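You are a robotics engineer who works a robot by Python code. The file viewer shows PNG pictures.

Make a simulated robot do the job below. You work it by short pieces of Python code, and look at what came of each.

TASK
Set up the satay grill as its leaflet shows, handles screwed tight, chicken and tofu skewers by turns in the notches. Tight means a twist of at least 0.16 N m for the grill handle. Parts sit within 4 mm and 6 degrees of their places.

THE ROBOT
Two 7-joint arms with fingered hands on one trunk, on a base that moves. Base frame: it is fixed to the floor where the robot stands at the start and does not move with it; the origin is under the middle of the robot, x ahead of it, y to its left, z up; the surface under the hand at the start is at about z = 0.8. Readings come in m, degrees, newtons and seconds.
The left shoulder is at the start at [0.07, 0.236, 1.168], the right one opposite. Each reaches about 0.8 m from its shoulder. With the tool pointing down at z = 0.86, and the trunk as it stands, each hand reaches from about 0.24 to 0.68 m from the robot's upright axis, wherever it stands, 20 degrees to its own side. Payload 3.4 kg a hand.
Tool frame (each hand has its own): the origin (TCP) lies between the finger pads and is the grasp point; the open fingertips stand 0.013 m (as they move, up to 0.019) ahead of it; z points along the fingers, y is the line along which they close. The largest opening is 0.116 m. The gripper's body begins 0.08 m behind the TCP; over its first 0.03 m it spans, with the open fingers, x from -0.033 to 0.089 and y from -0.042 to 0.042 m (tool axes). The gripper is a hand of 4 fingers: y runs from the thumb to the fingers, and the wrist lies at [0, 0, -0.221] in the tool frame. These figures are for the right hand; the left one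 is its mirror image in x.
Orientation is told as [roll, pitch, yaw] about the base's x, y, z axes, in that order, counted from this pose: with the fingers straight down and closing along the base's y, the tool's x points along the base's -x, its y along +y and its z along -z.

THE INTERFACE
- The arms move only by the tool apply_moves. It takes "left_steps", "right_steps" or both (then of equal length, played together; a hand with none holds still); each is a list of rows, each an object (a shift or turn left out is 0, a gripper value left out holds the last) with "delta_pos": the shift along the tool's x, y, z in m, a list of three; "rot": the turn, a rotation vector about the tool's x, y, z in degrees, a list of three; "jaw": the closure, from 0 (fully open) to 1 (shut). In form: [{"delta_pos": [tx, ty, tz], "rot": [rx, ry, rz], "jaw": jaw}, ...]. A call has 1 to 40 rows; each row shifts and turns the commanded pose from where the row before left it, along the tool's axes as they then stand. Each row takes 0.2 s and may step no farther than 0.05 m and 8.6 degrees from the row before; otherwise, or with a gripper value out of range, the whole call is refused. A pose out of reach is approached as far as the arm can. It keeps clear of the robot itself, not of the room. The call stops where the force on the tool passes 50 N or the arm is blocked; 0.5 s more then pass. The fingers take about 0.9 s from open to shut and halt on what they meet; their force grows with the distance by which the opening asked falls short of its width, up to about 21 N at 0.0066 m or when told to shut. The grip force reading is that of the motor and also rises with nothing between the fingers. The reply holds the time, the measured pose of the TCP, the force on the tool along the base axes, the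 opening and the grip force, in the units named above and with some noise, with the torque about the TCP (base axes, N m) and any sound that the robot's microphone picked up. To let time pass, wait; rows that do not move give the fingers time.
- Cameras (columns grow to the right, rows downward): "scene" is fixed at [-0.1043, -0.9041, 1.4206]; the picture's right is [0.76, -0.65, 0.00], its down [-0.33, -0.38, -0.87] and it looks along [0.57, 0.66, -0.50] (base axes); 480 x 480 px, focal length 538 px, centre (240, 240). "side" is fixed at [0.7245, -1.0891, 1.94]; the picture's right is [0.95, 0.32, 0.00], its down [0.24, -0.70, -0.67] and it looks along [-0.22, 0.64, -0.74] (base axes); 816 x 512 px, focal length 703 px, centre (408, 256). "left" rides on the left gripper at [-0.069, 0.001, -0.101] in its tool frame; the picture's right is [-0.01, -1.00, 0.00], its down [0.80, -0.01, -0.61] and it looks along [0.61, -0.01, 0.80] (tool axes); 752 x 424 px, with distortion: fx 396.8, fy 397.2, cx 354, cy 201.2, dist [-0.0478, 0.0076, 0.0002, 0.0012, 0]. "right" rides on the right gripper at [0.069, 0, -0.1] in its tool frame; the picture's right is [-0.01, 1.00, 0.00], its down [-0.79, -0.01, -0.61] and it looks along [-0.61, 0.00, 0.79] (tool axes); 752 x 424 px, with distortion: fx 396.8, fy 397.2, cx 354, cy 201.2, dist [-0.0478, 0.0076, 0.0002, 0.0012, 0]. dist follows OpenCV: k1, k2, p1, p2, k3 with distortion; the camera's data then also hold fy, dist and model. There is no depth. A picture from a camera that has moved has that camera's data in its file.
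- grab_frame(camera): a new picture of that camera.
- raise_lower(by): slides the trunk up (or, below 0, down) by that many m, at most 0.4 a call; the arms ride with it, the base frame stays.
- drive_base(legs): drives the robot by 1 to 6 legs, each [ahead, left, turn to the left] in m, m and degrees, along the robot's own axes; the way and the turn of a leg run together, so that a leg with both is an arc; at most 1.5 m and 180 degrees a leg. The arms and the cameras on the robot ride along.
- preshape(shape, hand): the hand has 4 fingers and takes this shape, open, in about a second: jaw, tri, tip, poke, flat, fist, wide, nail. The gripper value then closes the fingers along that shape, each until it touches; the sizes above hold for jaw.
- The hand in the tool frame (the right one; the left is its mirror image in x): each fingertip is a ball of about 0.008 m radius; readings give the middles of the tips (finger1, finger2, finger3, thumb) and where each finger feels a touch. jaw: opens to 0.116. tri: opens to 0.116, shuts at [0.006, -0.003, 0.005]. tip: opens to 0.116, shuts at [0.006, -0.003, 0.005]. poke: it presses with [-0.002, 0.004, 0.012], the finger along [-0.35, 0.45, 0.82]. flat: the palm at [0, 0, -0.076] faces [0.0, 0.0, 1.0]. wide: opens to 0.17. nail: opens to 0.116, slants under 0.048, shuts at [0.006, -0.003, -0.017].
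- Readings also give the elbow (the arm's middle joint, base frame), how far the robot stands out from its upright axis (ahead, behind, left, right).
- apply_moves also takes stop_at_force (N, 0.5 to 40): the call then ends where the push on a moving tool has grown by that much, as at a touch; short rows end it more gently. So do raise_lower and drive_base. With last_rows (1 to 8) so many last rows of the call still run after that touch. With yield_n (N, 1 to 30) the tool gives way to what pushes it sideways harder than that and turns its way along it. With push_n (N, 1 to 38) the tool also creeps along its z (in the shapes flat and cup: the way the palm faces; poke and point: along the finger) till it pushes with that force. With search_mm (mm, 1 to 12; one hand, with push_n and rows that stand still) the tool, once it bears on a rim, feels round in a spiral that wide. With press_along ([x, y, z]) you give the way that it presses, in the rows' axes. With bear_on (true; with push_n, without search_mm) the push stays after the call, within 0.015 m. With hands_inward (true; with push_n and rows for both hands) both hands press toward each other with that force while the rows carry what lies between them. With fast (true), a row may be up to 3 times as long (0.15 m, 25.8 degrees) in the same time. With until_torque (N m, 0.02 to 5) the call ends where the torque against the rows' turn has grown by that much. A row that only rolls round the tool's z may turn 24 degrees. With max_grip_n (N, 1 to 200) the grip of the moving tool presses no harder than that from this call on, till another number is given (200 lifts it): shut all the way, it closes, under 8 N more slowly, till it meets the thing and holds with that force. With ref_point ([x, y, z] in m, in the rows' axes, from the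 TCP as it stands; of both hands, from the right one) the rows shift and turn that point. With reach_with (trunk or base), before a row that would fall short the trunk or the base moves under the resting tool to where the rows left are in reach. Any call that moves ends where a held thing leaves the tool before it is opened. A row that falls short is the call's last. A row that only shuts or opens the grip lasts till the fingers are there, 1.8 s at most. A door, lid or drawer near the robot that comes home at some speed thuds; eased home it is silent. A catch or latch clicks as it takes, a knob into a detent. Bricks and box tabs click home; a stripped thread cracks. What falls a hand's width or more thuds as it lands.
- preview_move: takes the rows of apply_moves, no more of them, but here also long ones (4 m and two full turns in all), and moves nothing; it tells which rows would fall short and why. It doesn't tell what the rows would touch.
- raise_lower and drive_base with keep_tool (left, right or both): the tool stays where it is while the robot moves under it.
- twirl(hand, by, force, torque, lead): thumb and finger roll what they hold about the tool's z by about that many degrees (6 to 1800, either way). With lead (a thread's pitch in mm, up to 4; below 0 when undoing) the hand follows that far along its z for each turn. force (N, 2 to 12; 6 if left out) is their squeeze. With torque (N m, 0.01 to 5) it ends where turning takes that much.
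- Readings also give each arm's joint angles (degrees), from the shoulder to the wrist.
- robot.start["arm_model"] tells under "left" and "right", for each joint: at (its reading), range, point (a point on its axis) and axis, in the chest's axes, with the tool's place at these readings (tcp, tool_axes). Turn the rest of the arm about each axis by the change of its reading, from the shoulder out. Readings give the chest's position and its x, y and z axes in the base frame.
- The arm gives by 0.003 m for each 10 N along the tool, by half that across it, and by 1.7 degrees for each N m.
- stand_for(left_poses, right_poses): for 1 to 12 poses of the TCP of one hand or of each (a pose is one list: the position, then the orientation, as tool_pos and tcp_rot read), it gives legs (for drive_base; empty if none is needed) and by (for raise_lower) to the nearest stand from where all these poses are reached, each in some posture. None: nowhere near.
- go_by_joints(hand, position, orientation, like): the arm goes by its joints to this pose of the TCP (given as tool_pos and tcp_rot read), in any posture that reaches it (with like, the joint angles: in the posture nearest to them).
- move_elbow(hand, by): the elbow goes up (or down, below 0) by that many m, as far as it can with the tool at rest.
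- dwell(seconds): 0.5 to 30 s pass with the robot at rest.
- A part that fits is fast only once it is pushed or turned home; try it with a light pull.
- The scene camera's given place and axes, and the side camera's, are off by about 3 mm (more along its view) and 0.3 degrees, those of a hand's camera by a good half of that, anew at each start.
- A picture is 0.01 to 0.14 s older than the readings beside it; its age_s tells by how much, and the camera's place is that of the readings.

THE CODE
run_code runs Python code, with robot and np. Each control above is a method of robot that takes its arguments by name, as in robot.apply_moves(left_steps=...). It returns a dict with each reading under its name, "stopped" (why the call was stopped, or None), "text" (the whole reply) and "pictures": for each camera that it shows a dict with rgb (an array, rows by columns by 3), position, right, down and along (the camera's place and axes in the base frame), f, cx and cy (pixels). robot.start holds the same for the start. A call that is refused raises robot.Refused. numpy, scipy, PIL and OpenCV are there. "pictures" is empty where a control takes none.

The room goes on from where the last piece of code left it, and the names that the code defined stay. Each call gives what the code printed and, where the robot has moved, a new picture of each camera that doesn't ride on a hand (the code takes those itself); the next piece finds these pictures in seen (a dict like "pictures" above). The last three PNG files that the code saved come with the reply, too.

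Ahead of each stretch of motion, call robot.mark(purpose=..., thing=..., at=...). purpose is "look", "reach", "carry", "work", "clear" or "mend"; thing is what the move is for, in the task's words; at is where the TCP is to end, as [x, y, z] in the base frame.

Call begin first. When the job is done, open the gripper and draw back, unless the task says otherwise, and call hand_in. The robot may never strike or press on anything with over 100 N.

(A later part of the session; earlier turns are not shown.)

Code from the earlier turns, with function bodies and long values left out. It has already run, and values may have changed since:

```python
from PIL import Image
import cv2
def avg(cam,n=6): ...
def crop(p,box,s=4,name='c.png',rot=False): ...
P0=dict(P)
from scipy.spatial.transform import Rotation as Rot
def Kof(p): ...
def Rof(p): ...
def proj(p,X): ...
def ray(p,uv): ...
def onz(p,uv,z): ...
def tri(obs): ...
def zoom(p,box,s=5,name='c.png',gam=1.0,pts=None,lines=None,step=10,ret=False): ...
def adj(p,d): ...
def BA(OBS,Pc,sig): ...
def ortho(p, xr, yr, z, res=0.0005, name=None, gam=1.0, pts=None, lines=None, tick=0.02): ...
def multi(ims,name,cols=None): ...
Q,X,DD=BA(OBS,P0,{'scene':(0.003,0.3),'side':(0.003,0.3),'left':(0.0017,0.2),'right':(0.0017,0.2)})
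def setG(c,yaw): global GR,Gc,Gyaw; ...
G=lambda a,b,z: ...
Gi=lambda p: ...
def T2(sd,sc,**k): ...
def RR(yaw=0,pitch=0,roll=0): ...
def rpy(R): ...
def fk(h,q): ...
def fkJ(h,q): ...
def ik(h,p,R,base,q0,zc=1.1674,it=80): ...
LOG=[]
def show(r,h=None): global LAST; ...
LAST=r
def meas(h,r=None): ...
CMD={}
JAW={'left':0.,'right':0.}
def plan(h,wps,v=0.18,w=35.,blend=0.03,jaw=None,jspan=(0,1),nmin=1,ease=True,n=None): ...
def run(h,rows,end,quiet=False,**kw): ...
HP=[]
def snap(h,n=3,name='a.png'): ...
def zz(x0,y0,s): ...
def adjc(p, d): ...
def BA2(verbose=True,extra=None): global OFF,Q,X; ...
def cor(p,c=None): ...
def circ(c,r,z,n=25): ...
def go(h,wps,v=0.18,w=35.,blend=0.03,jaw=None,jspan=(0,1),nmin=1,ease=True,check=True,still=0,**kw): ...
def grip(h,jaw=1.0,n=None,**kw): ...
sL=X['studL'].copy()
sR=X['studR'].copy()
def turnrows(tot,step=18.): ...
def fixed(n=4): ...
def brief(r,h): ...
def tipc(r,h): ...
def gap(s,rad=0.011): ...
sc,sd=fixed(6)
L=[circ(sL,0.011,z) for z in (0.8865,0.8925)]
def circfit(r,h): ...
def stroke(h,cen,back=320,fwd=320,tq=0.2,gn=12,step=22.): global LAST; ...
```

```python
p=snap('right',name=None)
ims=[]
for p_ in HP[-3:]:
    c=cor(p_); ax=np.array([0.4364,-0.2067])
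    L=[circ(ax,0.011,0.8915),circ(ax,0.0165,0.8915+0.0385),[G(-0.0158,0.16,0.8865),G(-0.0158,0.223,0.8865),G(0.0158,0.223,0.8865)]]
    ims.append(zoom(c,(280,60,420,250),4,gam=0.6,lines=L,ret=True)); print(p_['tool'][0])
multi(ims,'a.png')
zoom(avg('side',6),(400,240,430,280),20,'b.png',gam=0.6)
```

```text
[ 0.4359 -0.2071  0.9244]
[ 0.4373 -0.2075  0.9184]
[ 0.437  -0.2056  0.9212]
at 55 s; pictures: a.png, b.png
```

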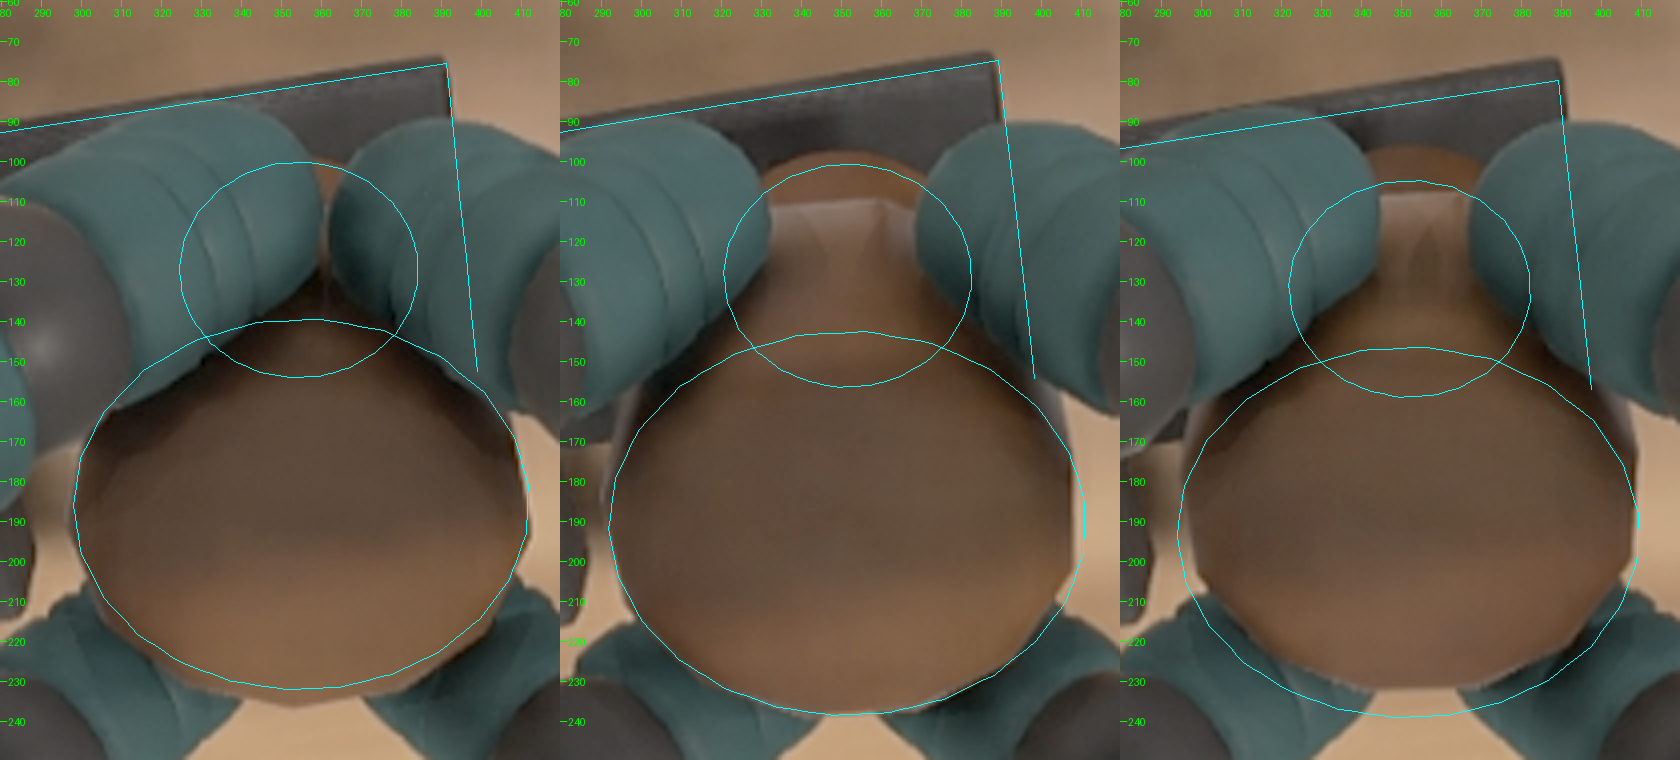

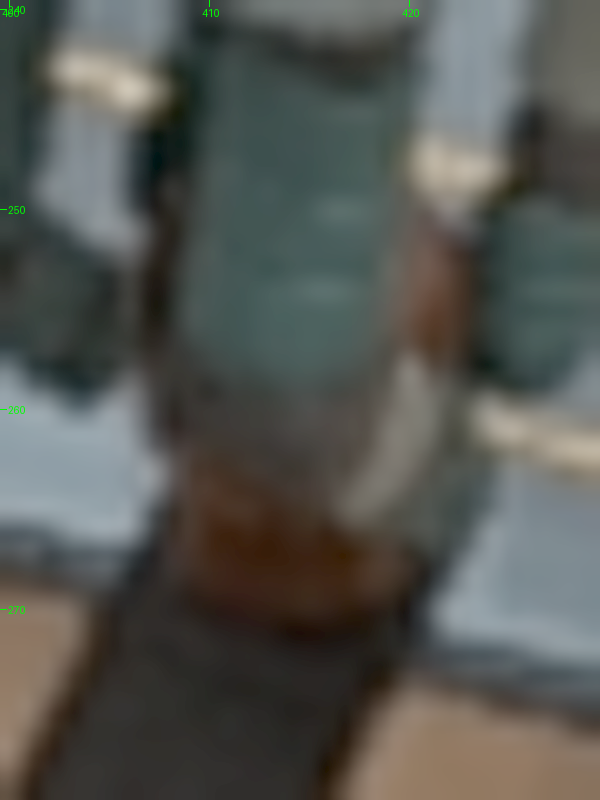

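```python
for k in range(2):
    r=stroke('right',(0.4363,-0.2066,0.921-0.001*k),back=315,fwd=315,tq=0.1,step=12)
    print(avg('side',4)['rgb'][267:274,412:416,0].mean(1))
    if r['stopped']: break
p=snap('right')
```

```text
[0.4358, -0.2061, 0.9198] [0.3, 0.1, -54.9] F [-2.1, 2.0, 0.6] T [-0.02, 0.02, 0.02] w 0.0088 j7 -158.4 None 60.9
   tips [-0.0007 -0.0005] 0.022254887776505236
   [0.4371, -0.2064, 0.9172] [0.0, -0.3, 63.0] F [0.4, 2.2, -0.2] T [-0.02, 0.03, -0.23] w 0.0077 j7 81.9 stopped in row 24 (right hand): the torque grew by the amount asked; the commanded pose is now the measured one 66.0
[24.75 24.75 26.75 23.5  14.25 10.5  12.25]
at 66 s; pictures: scene, side, a.png
```

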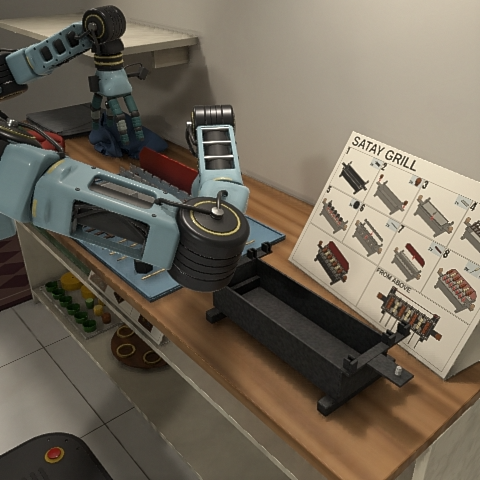

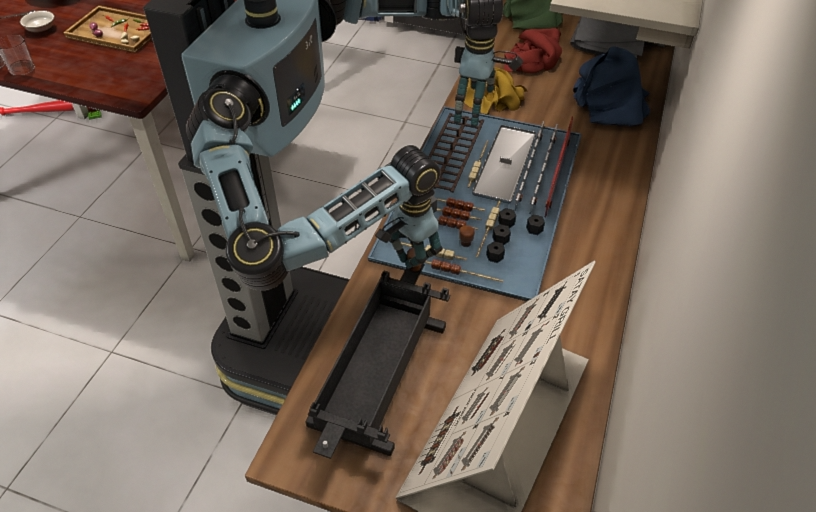

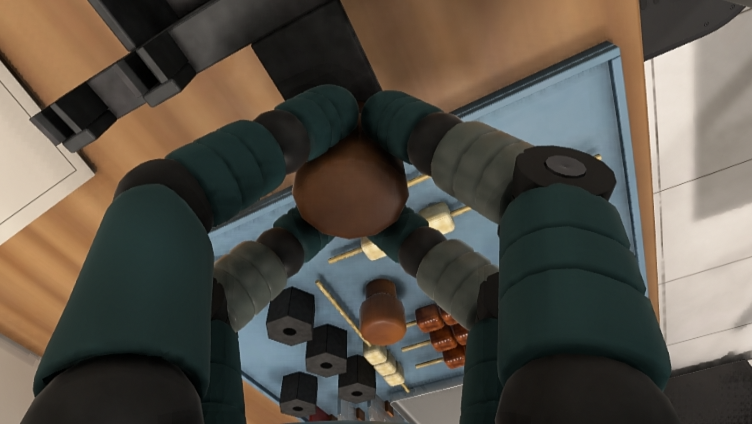

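```python
print(LAST['text'].split('right_tool_pos')[1][:600])
e,rad=circfit(LAST,'right')
for k in range(6):
    r=robot.apply_moves(right_steps=[{'rot':[0,0,1.5]},{'rot':[0,0,1.5]}]); LAST=r; brief(r,'right')
    if r['right_ft_torque'][2]>0.2: break
CMD['right']=meas('right')
sc,sd=fixed(4)
multi([zoom(sd,(305,400,395,462),7,gam=0.6,pts=[sR,X['earR_n'],X['earR_f'],X['slot_fR']],ret=True),zoom(sd,(375,250,455,305),8,gam=0.6,pts=[X['slot_nL'],X['slot_mL'],X['slot_fL']],ret=True)],'a.png')
```

```text
: [0.4371, -0.2064, 0.9172]
right_tcp_rot: [0.0, -0.3, 63.0]
right_contact_force: [0.4, 2.2, -0.2]
right_ft_torque: [-0.02, 0.03, -0.23]
right_grip_width: 0.0077
right_gripper_force: 11.9
right_shape: tip
right_fingertips: [[0.0193, 0.0104, 0.003], [-0.0199, 0.0103, 0.0028], [-0.0191, -0.0121, 0.0038], [0.0209, -0.0067, 0.0015]]
right_touch: [[0.0138, 0.0087, 0.0034], [-0.0151, 0.0072, 0.0042], [-0.0141, -0.0087, 0.0049], [0.0156, -0.0038, 0.0031]]
right_joint angles: [57.8, 51.8, -58.4, 113.9, -106.1, 101.8, 81.9]
right_elbow: [0.2378, -0.4372, 1.0858]
right joints allow a turn about the tool
   [0.4369, -0.2062, 0.9174] [0.0, -0.2, 60.8] F [1.0, 1.8, -0.3] T [-0.04, 0.02, -0.01] w 0.0073 j7 84.1 None 67.1
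   [0.4372, -0.2064, 0.9173] [0.1, 0.0, 58.2] F [-0.4, 2.8, 0.6] T [-0.02, 0.02, 0.14] w 0.0075 j7 86.6 None 68.0
   [0.4371, -0.2064, 0.9173] [0.1, -0.3, 55.2] F [1.6, 0.9, 0.2] T [-0.03, 0.03, 0.3] w 0.007 j7 89.5 None 68.8
at 69 s; pictures: scene, side, a.png
```

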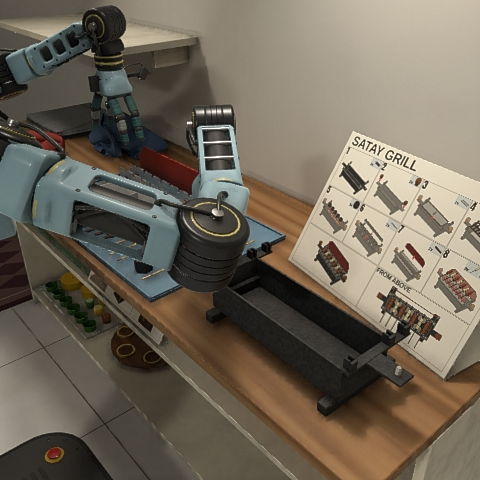

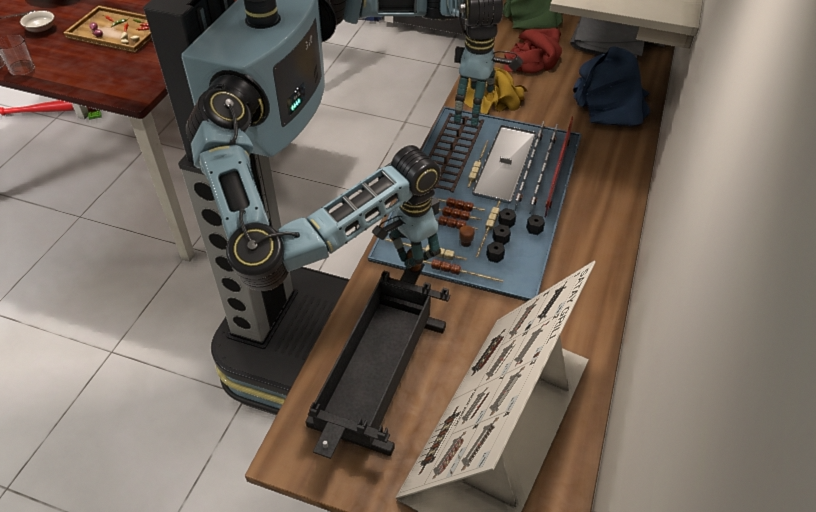

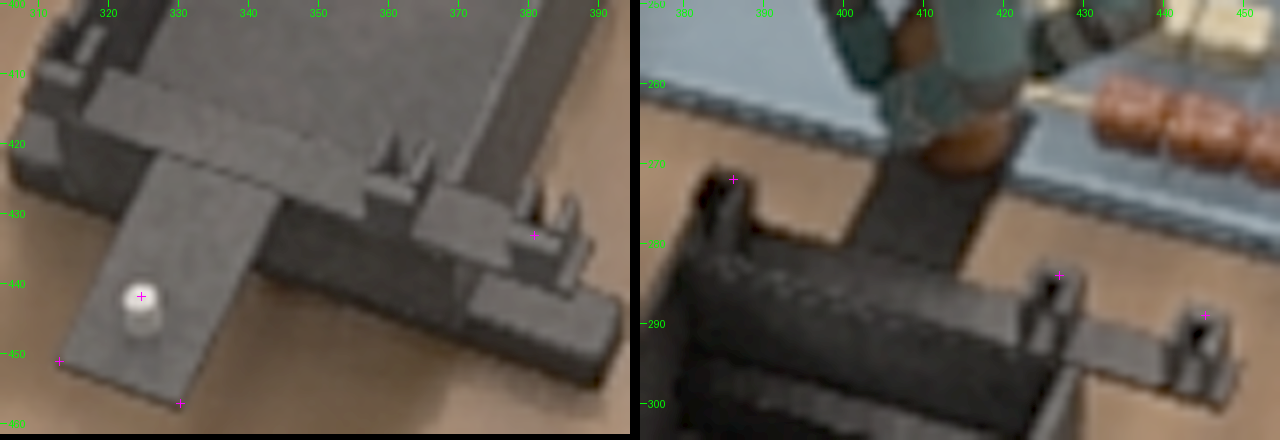

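```python
robot.mark(purpose='clear',thing='grill handle',at=[0.437,-0.206,0.96])
r=robot.apply_moves(right_steps=[{'jaw':0.68}]); LAST=r; JAW['right']=0.68; CMD['right']=meas('right')
robot.mark(purpose='reach',thing='second grill handle',at=[0.501,-0.038,0.844])
p0=CMD['right'][0]
r=go('right',[((p0[0],p0[1],0.965),None),((0.501,-0.038,0.93),RR(80)),((0.501,-0.038,0.875),RR(85))],v=0.15,blend=0.025,still=2)
p=snap('right',name=None); c=cor(p)
h2=np.array([0.5012,-0.038])
zoom(c,(200,0,520,300),3,'a.png',gam=0.7,lines=[circ(h2,0.011,0.811),circ(h2,0.0165,0.849)],pts=[X[n] for n in ('c3S','c2S','c1S','t2S','t2L','t1S','coalA','coalB','coalC')],step=20)
for y in (0,90,200): print(ik('right',(0.424,-0.621,0.93),RR(y),(0,0,0),[50,90,-60,60,-90,85,60-y]))
```

```text
right pos [0.5018, -0.0383, 0.8733] rot [-0.2, 0.2, 84.9] F [-0.4, 0.0, -0.3] T [-0.01, 0.01, 0.02] w 0.0375 gf 0.2
  tips [[0.0189, 0.0272, 0.0045], [-0.0189, 0.0272, 0.0049], [-0.0189, -0.0267, 0.0052], [0.0173, -0.0276, 0.0052]] q [70.6, 17.0, -76.9, 80.7, -109.9, 93.8, 65.9]
  clock 73.5 stopped None {'left_mean force': [0.06, 0.18, 0.12], 'right_mean force': [0.17, 0.5, 0.03], "right joints allow a turn about the tool's z of": [110.0, -240.0]}
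  err mm [ 0.8 -0.3 -1.7] deg [-0.2168 -0.1816 -0.0997]
(array([ 70.2712,  79.7813, -68.7602,  62.4799, -93.9137,  90.1484,  72.0496]), 7.850621725794685e-16, array([ 0.1442, -0.5002,  1.1525]))
(array([ 70.2788,  79.7988, -68.779 ,  62.4998, -93.902 ,  90.1423, -17.9459]), 1.9225208340990423e-16, array([ 0.1441, -0.5002,  1.1525]))
(array([  70.8226,   79.8236,  -69.4657,   62.4707,  -93.7446,   90.0522, -127.9579]), 3.224704324581253e-16, array([ 0.1441, -0.5002,  1.1529]))
at 73 s; pictures: scene, side, a.png
```

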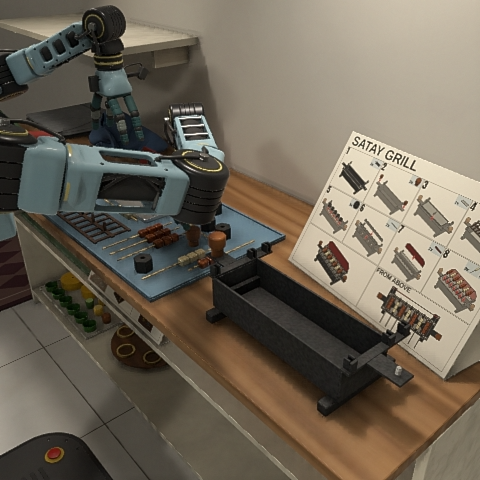

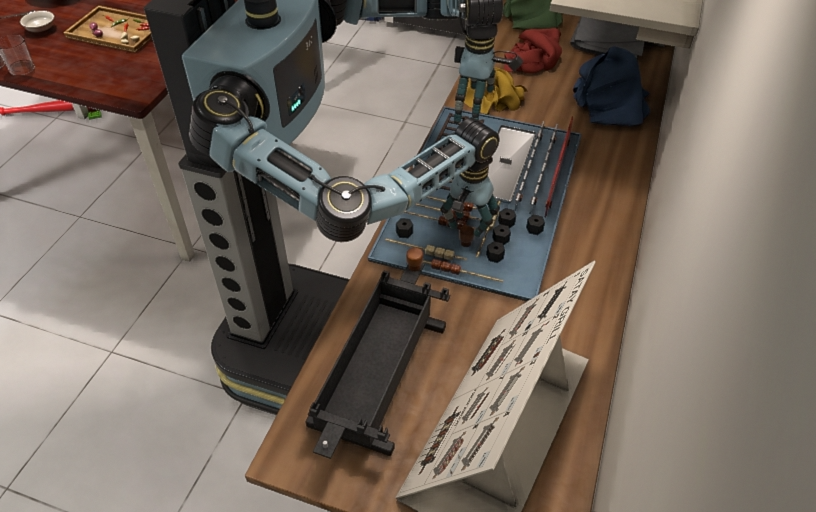

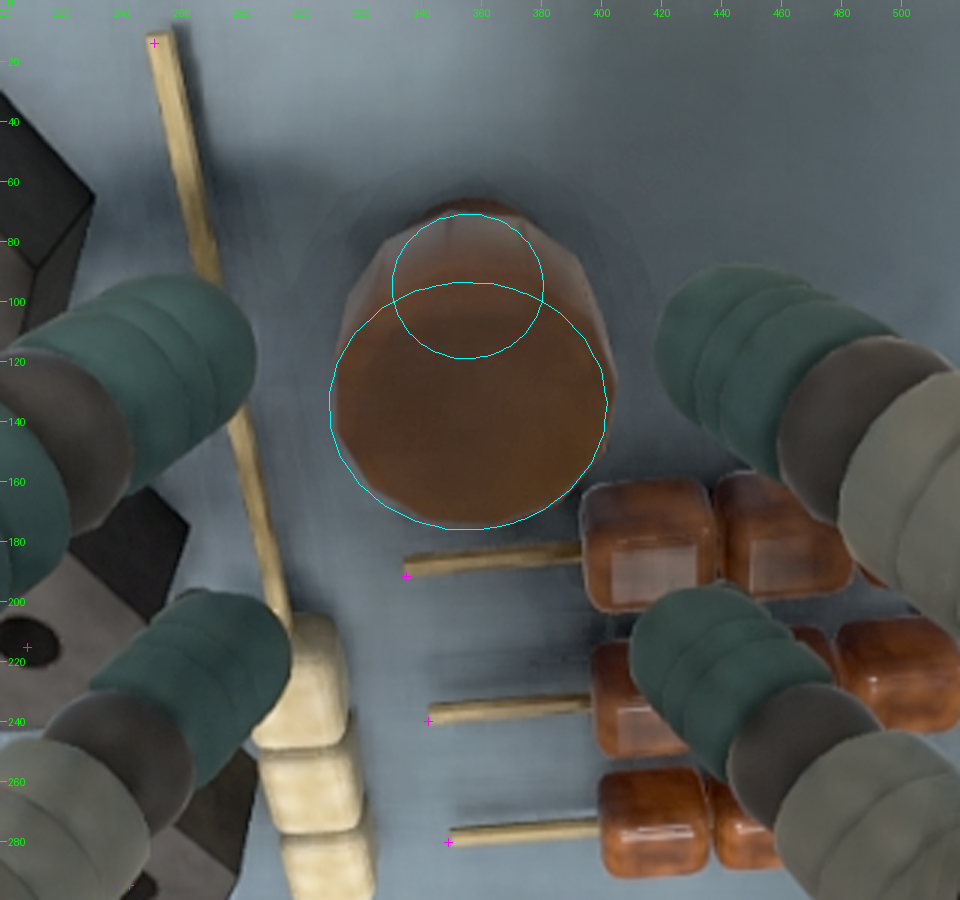

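```python
def rel(h,d,R=None): return (CMD[h][0]+np.array(d,float),R)
r=go('right',[rel('right',(-0.0013,-0.0007,-0.0293))],v=0.06)
r=grip('right',1.0,12); e,rad=circfit(r,'right'); print(e,rad)
Rt=RR(225); tgt=np.array([sR[0],sR[1],0.945])-Rt@np.r_[e,0]
p0=CMD['right'][0]
robot.mark(purpose='carry',thing='second grill handle',at=[*tgt[:2],0.925])
wps=[((p0[0],p0[1],0.90),RR(88)),((0.47,-0.11,0.99),RR(110)),((0.42,-0.25,0.995),RR(140)),((0.42,-0.52,0.98),RR(195)),((tgt[0],tgt[1],0.97),RR(220)),(tgt,Rt)]
r=go('right',wps,v=0.17,w=42,still=2)
p=snap('right',name=None); c=cor(p); sc,sd=fixed()
pt,Rt_=meas('right'); e,rad=circfit(r,'right'); ax=pt+Rt_@np.r_[e,0]
L=[circ(ax,0.011,ax[2]-0.032),circ(ax,0.0165,ax[2]+0.006),circ(sR,0.004,0.8995),circ(sR,0.004,0.8865),[G(-0.0158,-0.17,0.8865),G(-0.0158,-0.223,0.8865),G(0.0158,-0.223,0.8865),G(0.0158,-0.17,0.8865)]]
multi([zoom(sc,(375,320,425,390),10,gam=0.7,lines=L,ret=True),zoom(sd,(305,410,345,462),13,gam=0.7,lines=L,ret=True),zoom(c,(280,40,430,245),4,gam=0.7,lines=L,ret=True)],'a.png')
Image.fromarray(p['rgb']).save('b.png')
```

```text
right pos [0.5009, -0.0382, 0.844] rot [-0.1, 0.2, 84.9] F [-0.4, -0.5, 0.1] T [0.05, 0.01, -0.01] w 0.0375 gf 0.1
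  tips [[0.0189, 0.0272, 0.0045], [-0.0189, 0.0272, 0.0049], [-0.0189, -0.0267, 0.0052], [0.0173, -0.0276, 0.0052]] q [68.2, 16.8, -78.6, 79.2, -111.7, 90.6, 65.3]
  clock 74.8 stopped None {"right joints allow a turn about the tool's z of": [130.0, -240.0]}
  err mm [ 1.2  0.5 -1.7] deg [-0.208  -0.082  -0.0998]
right pos [0.501, -0.0381, 0.8439] rot [-0.1, 0.2, 84.9] F [0.4, -0.6, 0.3] T [-0.02, 0.02, 0.01] w 0.0109 gf 11.8
  tips [[0.0185, 0.0088, 0.0028], [-0.0183, 0.012, 0.0038], [-0.0189, -0.0113, 0.0039], [0.02, -0.0082, 0.0021]] q [68.2, 16.9, -78.6, 79.3, -111.7, 90.6, 65.3]
  clock 76.5 stopped None {'left_mean force': [-0.04, -0.03, 0.11], 'right_mean force': [0.1, -0.01, 0.01], 'right_touch': [[0.0151, 0.0067, 0.0023], [-0.0144, 0.0077, 0.0036], [-0.0139, -0.0089, 0.0045], [0.0152, -0.0066, 0.002]], "right joints allow a turn about the tool's z of": [130.0, -240.0]}
  err mm [ 1.3  0.6 -1.8] deg [-0.208  -0.082  -0.0998]
[-0.0005 -0.0006] 0.021539736158163552
right pos [0.4257, -0.621, 0.9445] rot [0.5, 0.1, -135.0] F [-0.4, 0.1, -0.7] T [-0.02, 0.01, 0.02] w 0.0105 gf 12.0
  tips [[0.0185, 0.0088, 0.0028], [-0.0187, 0.0108, 0.0028], [-0.0189, -0.0113, 0.0039], [0.0189, -0.0075, 0.0018]] q [72.5, 80.8, -69.4, 63.9, -94.1, 91.1, -152.4]
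  clock 82.1 stopped None {'left_mean force': [-0.03, 0.0, -0.28], 'right_mean force': [-0.05, -0.04, -0.32], 'right_touch': [[0.0156, 0.0071, 0.003], [-0.0138, 0.0077, 0.0028], [-0.014, -0.0097, 0.0033], [0.0147, -0.0049, 0.0022]], "right joints allow a turn about the tool's z of": [320.0, -20.0]}
  err mm [ 0.8087  0.4215 -0.5   ] deg [-0.2828 -0.4243 -0.0004]
at 82 s; pictures: scene, side, a.png, b.png
```

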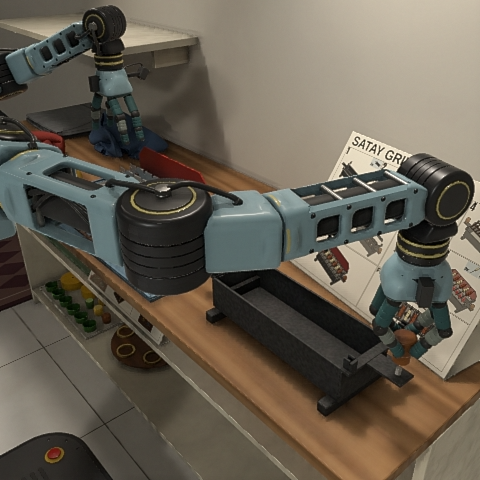

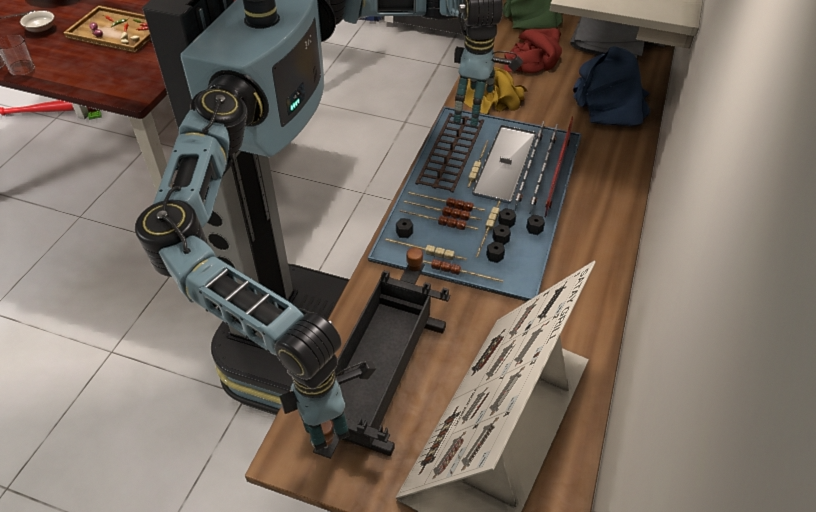

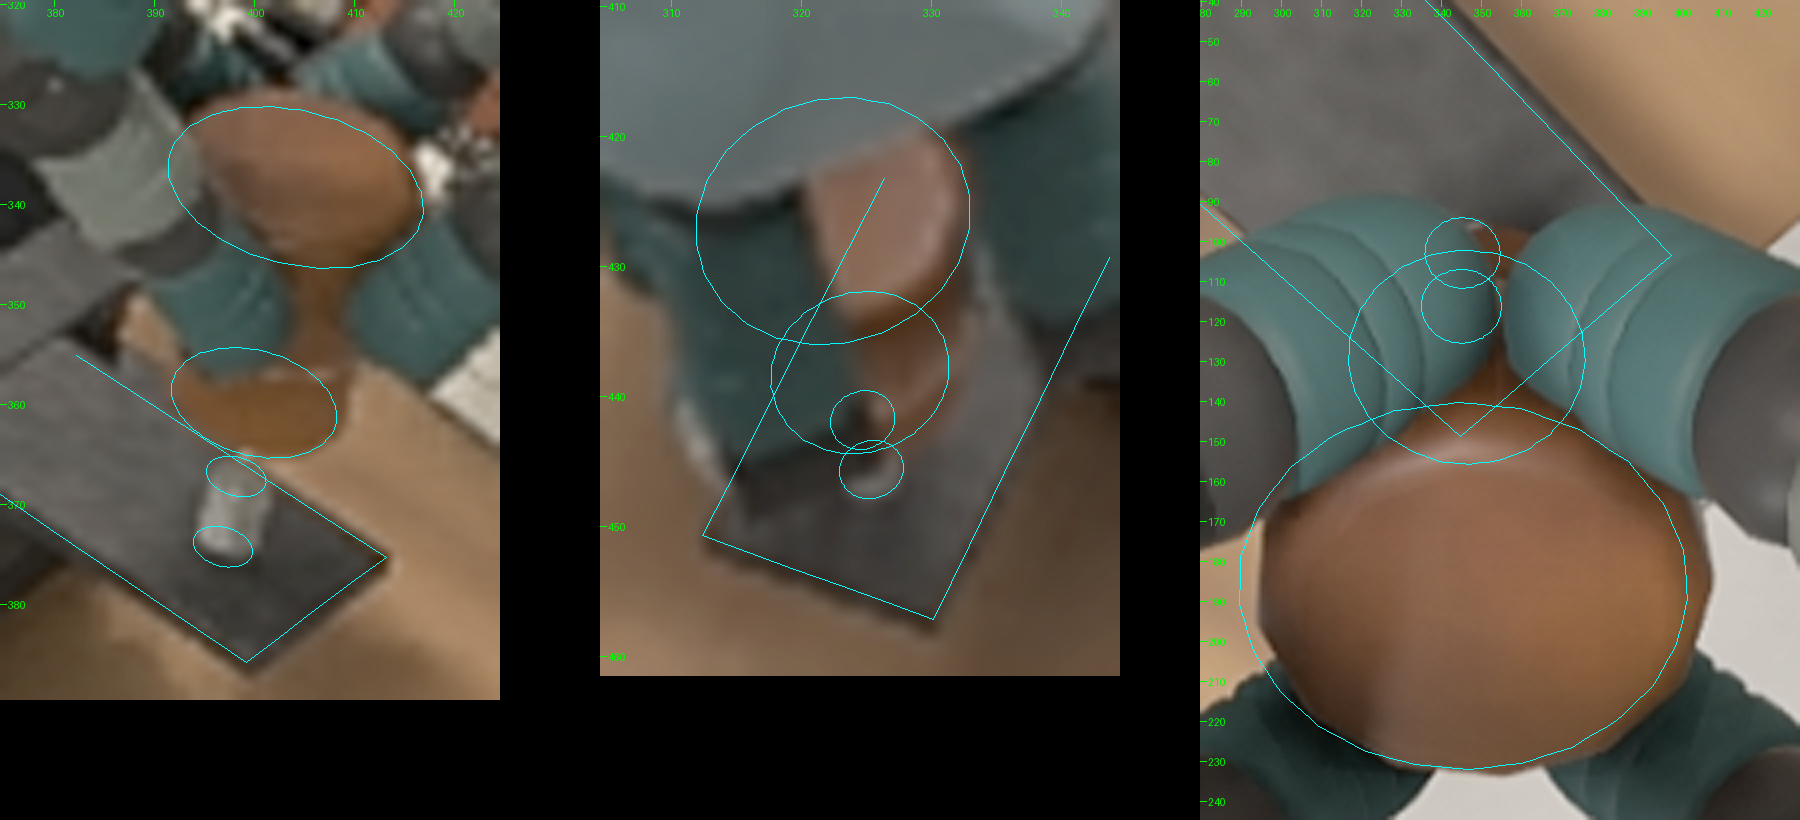

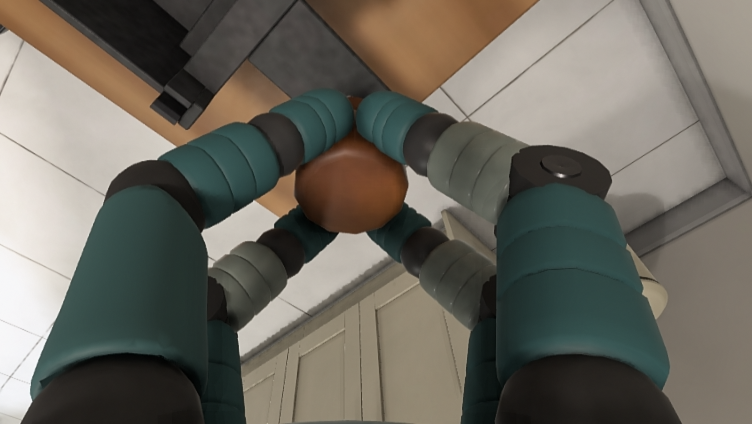

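```python
r=go('right',[rel('right',(-0.003,-0.0002,-0.007)),rel('right',(-0.003,-0.0002,-0.028))],v=0.02,blend=0.002,ease=False,stop_at_force=3)
sc,sd=fixed()
L=[circ(sR,0.011,0.8925),circ(sR,0.011,0.8865)]
multi([zoom(sc,(375,330,425,390),10,gam=0.7,lines=L,ret=True),zoom(sd,(305,415,345,462),13,gam=0.7,lines=L,ret=True)],'a.png')
```

```text
right pos [0.4249, -0.6221, 0.9246] rot [0.4, 0.0, -135.0] F [3.3, 0.9, -4.0] T [-0.02, 0.02, -0.02] w 0.0104 gf 11.8
  tips [[0.0185, 0.0088, 0.0028], [-0.0187, 0.0108, 0.0028], [-0.0188, -0.0115, 0.0028], [0.0189, -0.0075, 0.0018]] q [69.8, 81.4, -70.2, 64.6, -92.8, 87.9, -152.2]
  clock 84.2 stopped stopped in row 8 (right hand): the force on the tool changed by as much as was asked; the commanded pose now lies on the row's line, as far along as the tool got {'right_touch': [[0.0144, 0.0063, 0.0036], [-0.0139, 0.0076, 0.0034], [-0.0141, -0.0082, 0.0038], [0.0149, -0.0053, 0.0023]], "right joints allow a turn about the tool's z of": [320.0, -20.0], 'stopped in row 8 (right hand)': "the force on the tool changed by as much as was asked; the commanded pose now lies on the row's line, as far along as the tool got"}
  text: ["right joints allow a turn about the tool's z of: [320.0, -20.0]", "stopped in row 8 (right hand): the force on the tool changed by as much as was asked; the commanded pose now lies on the row's line, as far along as the tool got"]
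at 84 s; pictures: scene, side, a.png
```

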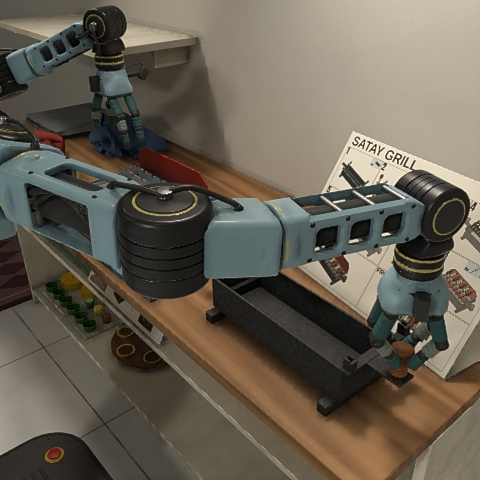

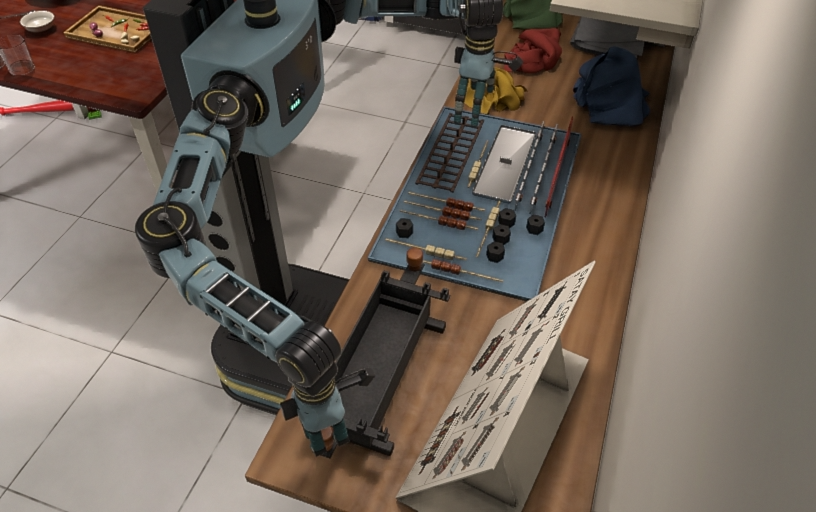

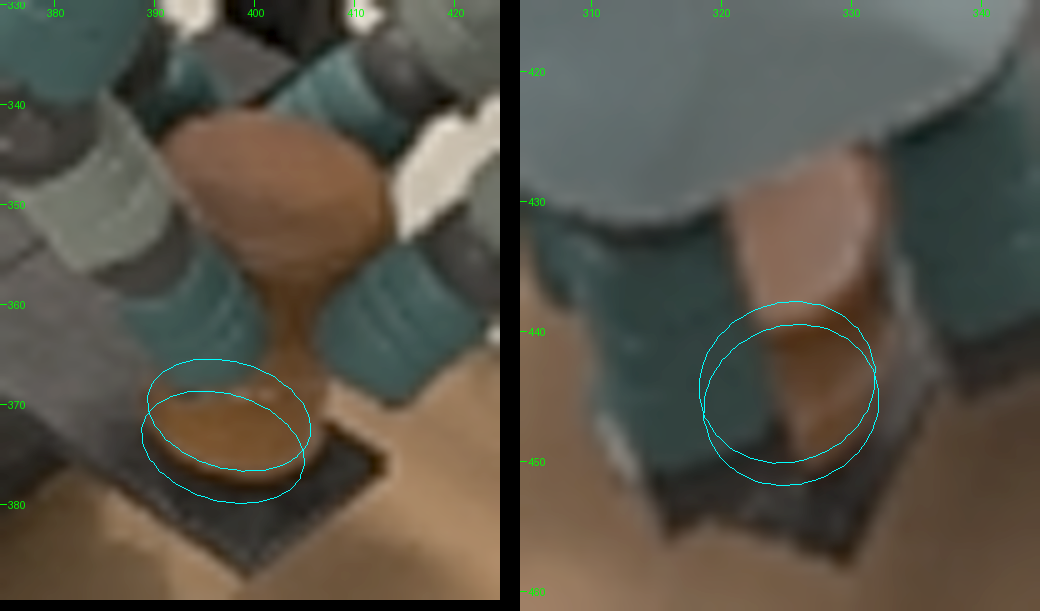

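```python
robot.mark(purpose='work',thing='second grill handle',at=[0.425,-0.622,0.919])
e,rad=circfit(LAST,'right')
rows=[{'delta_pos':(CMD['right'][1].T@np.array([0.001,0.0003,0])).tolist(),'rot':[0,0,6]}]+turnrows(305,20)
r=run('right',rows,None,push_n=2.5,until_torque=0.12,ref_point=[float(e[0]),float(e[1]),0])
def gapR():
    sc=avg('scene',3); return sc['rgb'][374:383,398:401,0].mean(1)
print(gapR())
if not r['stopped']:
  for k in range(2):
    r=stroke('right',(0.4252,-0.6218,0.9235-0.001*k),back=318,fwd=318,tq=0.12,step=21)
    print(gapR())
    if r['stopped']: break
```

```text
right pos [0.4231, -0.6219, 0.9251] rot [0.2, -0.2, -86.0] F [3.8, 0.7, 1.8] T [-0.04, -0.03, 0.06] w 0.0106 gf 12.0
  tips [[0.0185, 0.0088, 0.0028], [-0.0187, 0.0108, 0.0028], [-0.0188, -0.0115, 0.0028], [0.0189, -0.0075, 0.0018]] q [61.3, 80.5, -59.9, 64.2, -95.0, 89.0, 158.6]
  clock 88.4 stopped None {'right_touch': [[0.0152, 0.0073, 0.0037], [-0.0149, 0.0079, 0.0024], [-0.0139, -0.0087, 0.0031], [0.0147, -0.0053, 0.0013]], "right joints allow a turn about the tool's z of": [10.0, -330.0]}
  text: ["right joints allow a turn about the tool's z of: [10.0, -330.0]"]
[88.     86.6667 86.6667 84.3333 41.3333 21.     22.     23.6667 25.3333]
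   [0.4237, -0.6226, 0.9221] [0.2, 0.2, -128.3] F [0.9, 0.3, -0.5] T [-0.09, 0.01, -0.01] w 0.0096 j7 -159.4 None 95.7
   tips [-0.0015 -0.    ] 0.02238097753826883
   [0.4242, -0.621, 0.92] [0.2, -0.2, -86.2] F [2.1, 1.7, 2.9] T [-0.06, 0.0, 0.05] w 0.0089 j7 158.5 None 99.8
[69.3333 69.     68.6667 66.6667 56.     24.6667 19.6667 22.     25.    ]
   [0.426, -0.6209, 0.9215] [0.2, 0.1, -128.1] F [1.1, -0.3, -0.1] T [0.0, 0.02, -0.01] w 0.0117 j7 -159.7 None 105.8
   tips [-0.0024 -0.0018] 0.02332268848548761
   [0.4261, -0.6208, 0.9195] [0.1, -0.2, -86.5] F [1.8, -2.6, 3.0] T [-0.02, 0.03, 0.04] w 0.011 j7 159.0 None 109.9
[56.6667 59.6667 59.3333 59.     52.3333 33.6667 19.6667 20.     21.3333]
at 110 s; pictures: scene, side
```

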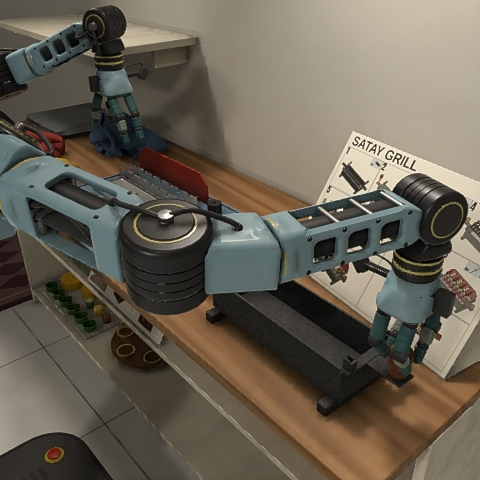

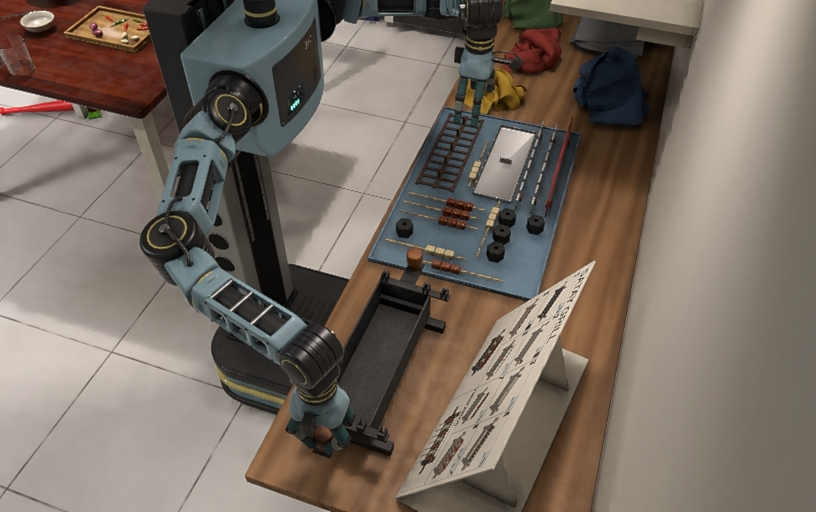

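```python
r=stroke('right',(0.4238,-0.6222,0.9215),back=318,fwd=318,tq=0.1,step=15); print(gapR())
if not r['stopped']:
    r=stroke('right',(0.4238,-0.6222,0.9205),back=250,fwd=250,tq=0.1,step=7); print(gapR())
```

```text
[0.4219, -0.6223, 0.9201] [0.1, 0.0, -128.1] F [0.6, -0.5, 0.4] T [-0.02, 0.04, 0.03] w 0.0099 j7 -159.6 None 116.9
   tips [-0.0011  0.0008] 0.022289910886437093
   [0.4218, -0.6222, 0.9185] [0.2, -0.2, -86.2] F [1.0, -1.0, 2.4] T [-0.06, -0.04, 0.02] w 0.0092 j7 158.1 None 122.1
[56.     58.6667 57.6667 56.6667 50.     43.3333 22.6667 21.     23.    ]
   [0.4244, -0.6213, 0.9191] [0.2, 0.0, 163.8] F [0.0, -3.1, 0.4] T [-0.01, 0.03, 0.03] w 0.0096 j7 -91.5 None 127.8
   tips [-0.0009  0.0022] 0.02219816575561985
   [0.4212, -0.6236, 0.9198] [-0.1, -0.2, -18.1] F [1.9, 0.6, 1.0] T [-0.01, -0.07, -0.09] w 0.0098 j7 89.7 stopped in row 29 (right hand): the torque grew by the amount asked; the commanded pose is now the measured one 134.0
[73.6667 74.     74.     71.6667 62.3333 56.3333 32.6667 23.     22.6667]
at 134 s; pictures: scene, side
```

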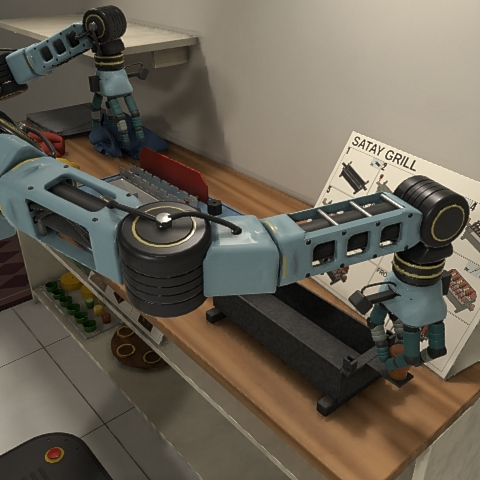

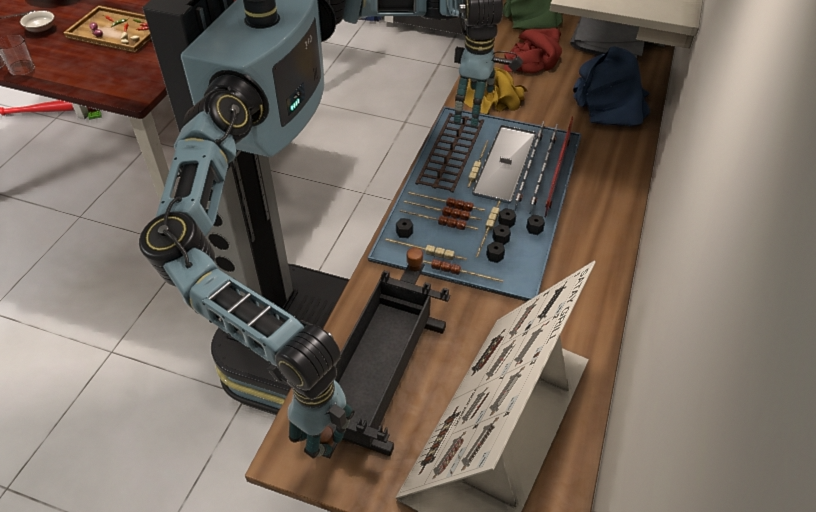

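```python
for k in range(6):
    a=2.0 if k==0 else 1.0
    r=robot.apply_moves(right_steps=[{'rot':[0,0,a]},{'rot':[0,0,a]}]); LAST=r; brief(r,'right')
    if r['right_ft_torque'][2]>0.235: break
print([l for l in r['text'].split('\n') if 'sound' in l or 'crack' in l])
CMD['right']=meas('right')
```

```text
[0.421, -0.6236, 0.9198] [0.0, -0.2, -21.4] F [1.9, 0.8, 0.0] T [0.01, -0.03, 0.14] w 0.0097 j7 93.2 None 134.8
   [0.421, -0.6232, 0.9197] [0.0, -0.3, -23.5] F [1.0, 0.5, 1.0] T [-0.02, -0.07, 0.17] w 0.0101 j7 95.3 None 135.5
   [0.421, -0.6233, 0.9197] [-0.1, -0.3, -25.3] F [-1.6, 1.7, 1.0] T [0.01, -0.06, 0.24] w 0.0101 j7 96.9 None 136.3
[]
at 136 s; pictures: scene, side
```

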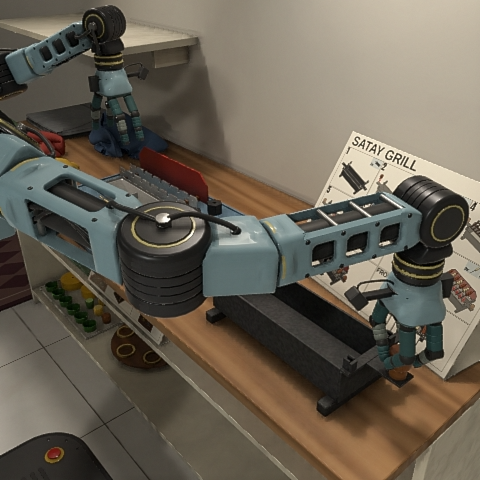

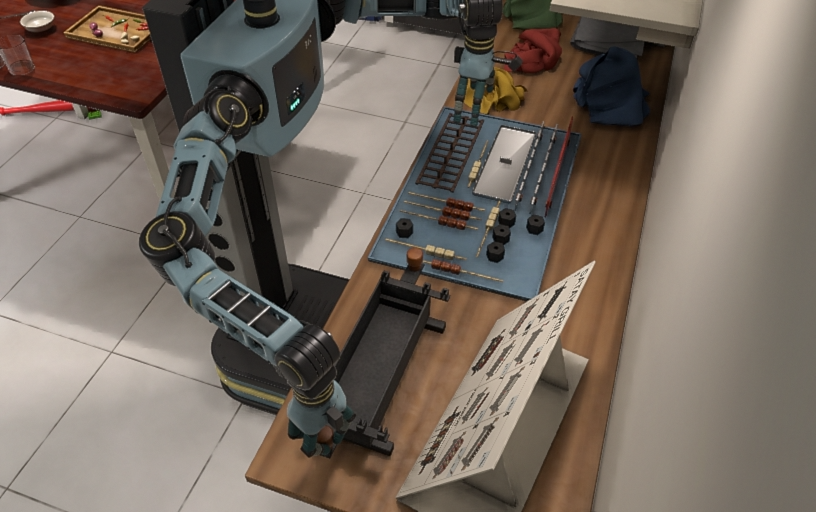

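```python
def camat(h,p,R):
    ref=HP[0] if h=='right' else None
    if h=='right': c=HP[0]; pt,Rt=c['tool']
    else: c=P0['left']; pt,Rt=meas('left',robot.start)
    q={k:v for k,v in c.items() if k!='rgb'}
    q['position']=p+R@(Rt.T@(c['position']-pt))
    for k in('right','down','along'): q[k]=R@(Rt.T@c[k])
    return q
Ry=lambda a:Rot.from_euler('y',a,degrees=True).as_matrix()
Rx=lambda a:Rot.from_euler('x',a,degrees=True).as_matrix()
key={'nR':G(-.042,-.16,.9),'fR':G(.08,-.16,.9),'nL':G(-.042,.16,.9),'fL':G(.08,.16,.9),'c':G(0,0,.86),'sk':G(-.12,-.13,.91)}
for pp,yw,tl in [((0.30,-0.69,1.03),55,-12),((0.33,-0.67,1.04),62,-15),((0.34,-0.66,1.06),65,-18)]:
    R=RR(yw)@Ry(tl); q=camat('right',np.array(pp),R)
    print(pp,{k:np.round(proj(q,v)[0]).tolist() for k,v in key.items()})
    for b in[(0,0,0),(0.02,-0.32,-8),(0.01,-0.23,-35)]:
        qq,e,el=ik('right',pp,R,b,[50,80,-55,70,-95,95,20]); print('   ',np.round(qq),round(e,4),el)
tg=[('pan',(0.504,0.252,0.83),0),('grate',(0.36,0.256,0.835),0),('gc',(0.417,-0.414,0.845),0),('gc hi',(0.417,-0.414,0.96),0),('coalD',(0.635,0.054,0.835),90),('coal1',(0.361,-0.052,0.835),90),('pinfar',(0.427,-0.525,0.875),90),('pinfar',(0.427,-0.525,0.875),-90)]
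for base in [(0.02,-0.32,-8),(0.02,-0.31,-12)]:
  print(base)
  for n,p_,y in tg:
    q,e,el=ik('left',p_,RR(y),base,[60,50,-50,70,-60,80,0]); print('  %-7s'%n,np.round(q),'%.4f'%e,np.round(el,2))
print(onz(Q['side'],[(130,113),(150,10)],0.75))
```

```text
(0.3, -0.69, 1.03) {'nR': [354.0, 185.0], 'fR': [245.0, 235.0], 'nL': [490.0, 322.0], 'fL': [408.0, 342.0], 'c': [401.0, 251.0], 'sk': [463.0, 177.0]}
    [ 16. 110. -34.  55. -53.  89.  -9.] 0.0 [ 0.0724 -0.4987  1.2482]
    [ 42. 111. -32. 133. -64.  78.  56.] 0.0 [-0.0183 -0.8155  1.2475]
    [100.  52. -89.  93. -74.  90.  42.] 0.0 [-0.0277 -0.7335  1.2007]
(0.33, -0.67, 1.04) {'nR': [353.0, 132.0], 'fR': [227.0, 181.0], 'nL': [463.0, 294.0], 'fL': [379.0, 311.0], 'c': [384.0, 215.0], 'sk': [469.0, 133.0]}
    [ 55.  90. -35.  52. -87. 108.  -8.] 0.0 [ 0.0969 -0.5093  1.1778]
    [ 49.  95. -33. 128. -69.  88.  57.] 0.0 [ 0.0278 -0.8357  1.1917]
    [101.  46. -90.  87. -71.  90.  35.] 0.0 [ 0.0019 -0.7265  1.2073]
(0.34, -0.66, 1.06) {'nR': [351.0, 87.0], 'fR': [220.0, 135.0], 'nL': [449.0, 261.0], 'fL': [365.0, 277.0], 'c': [375.0, 179.0], 'sk': [467.0, 92.0]}
    [ 86.  86. -59.  47. -91. 114. -10.] 0.0 [ 0.1153 -0.5068  1.1796]
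    [ 59.  90. -38. 125. -67.  92.  56.] 0.0 [ 0.0447 -0.8378  1.1782]
    [102.  43. -90.  83. -66.  90.  32.] 0.0 [ 0.0113 -0.7225  1.2154]
(0.02, -0.32, -8)
  pan     [  52.   79.  -67.   60.  -89.   75. -103.] 0.0000 [0.23 0.16 1.13]
  grate   [  32.  111.  -73.   93.  -70.   52. -104.] 0.0000 [0.13 0.17 1.23]
  gc      [  84.    9. -101.   91.  -96.   78.    1.] 0.0000 [ 0.39 -0.12  1.13]
  gc hi   [101.  10. -99.  95. -79.  82.   1.] 0.0000 [ 0.39 -0.11  1.22]
  coalD   [ 74.  51. -85.  51. -93.  79.   8.] 0.0000 [0.34 0.07 1.12]
  coal1   [  35.   91.  -61.  137. -109.   72.   57.] 0.0000 [0.18 0.17 1.16]
  pinfar  [ 84. -15. -97.  59. -92.  82.  83.] 0.0000 [ 0.36 -0.23  1.14]
  pinfar  [ 84. -15. -97.  59. -92.  82. -97.] 0.0000 [ 0.36 -0.23  1.14]
(0.02, -0.31, -12)
  pan     [  40.   87.  -61.   65.  -83.   71. -102.] 0.0000 [0.23 0.17 1.15]
  grate   [  34.  117.  -80.   96.  -66.   48. -105.] 0.0000 [0.14 0.17 1.25]
  gc      [  84.   13. -101.   94.  -97.   78.    4.] 0.0000 [ 0.41 -0.12  1.13]
  gc hi   [ 101.   14. -100.   97.  -80.   82.    4.] 0.0000 [ 0.41 -0.11  1.22]
  coalD   [ 72.  59. -82.  59. -94.  78.  12.] 0.0000 [0.34 0.09 1.12]
  coal1   [  30.   98.  -59.  140. -109.   67.   60.] 0.0000 [0.2  0.17 1.19]
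  pinfar  [ 85. -11. -98.  62. -92.  82.  86.] 0.0000 [ 0.38 -0.23  1.14]
  pinfar  [ 85. -11. -98.  62. -91.  82. -94.] 0.0000 [ 0.38 -0.23  1.14]
[[-0.5386  0.1925  0.75  ]
 [-0.8054  0.7063  0.75  ]]
at 136 s; pictures: none, as the robot has not moved
```

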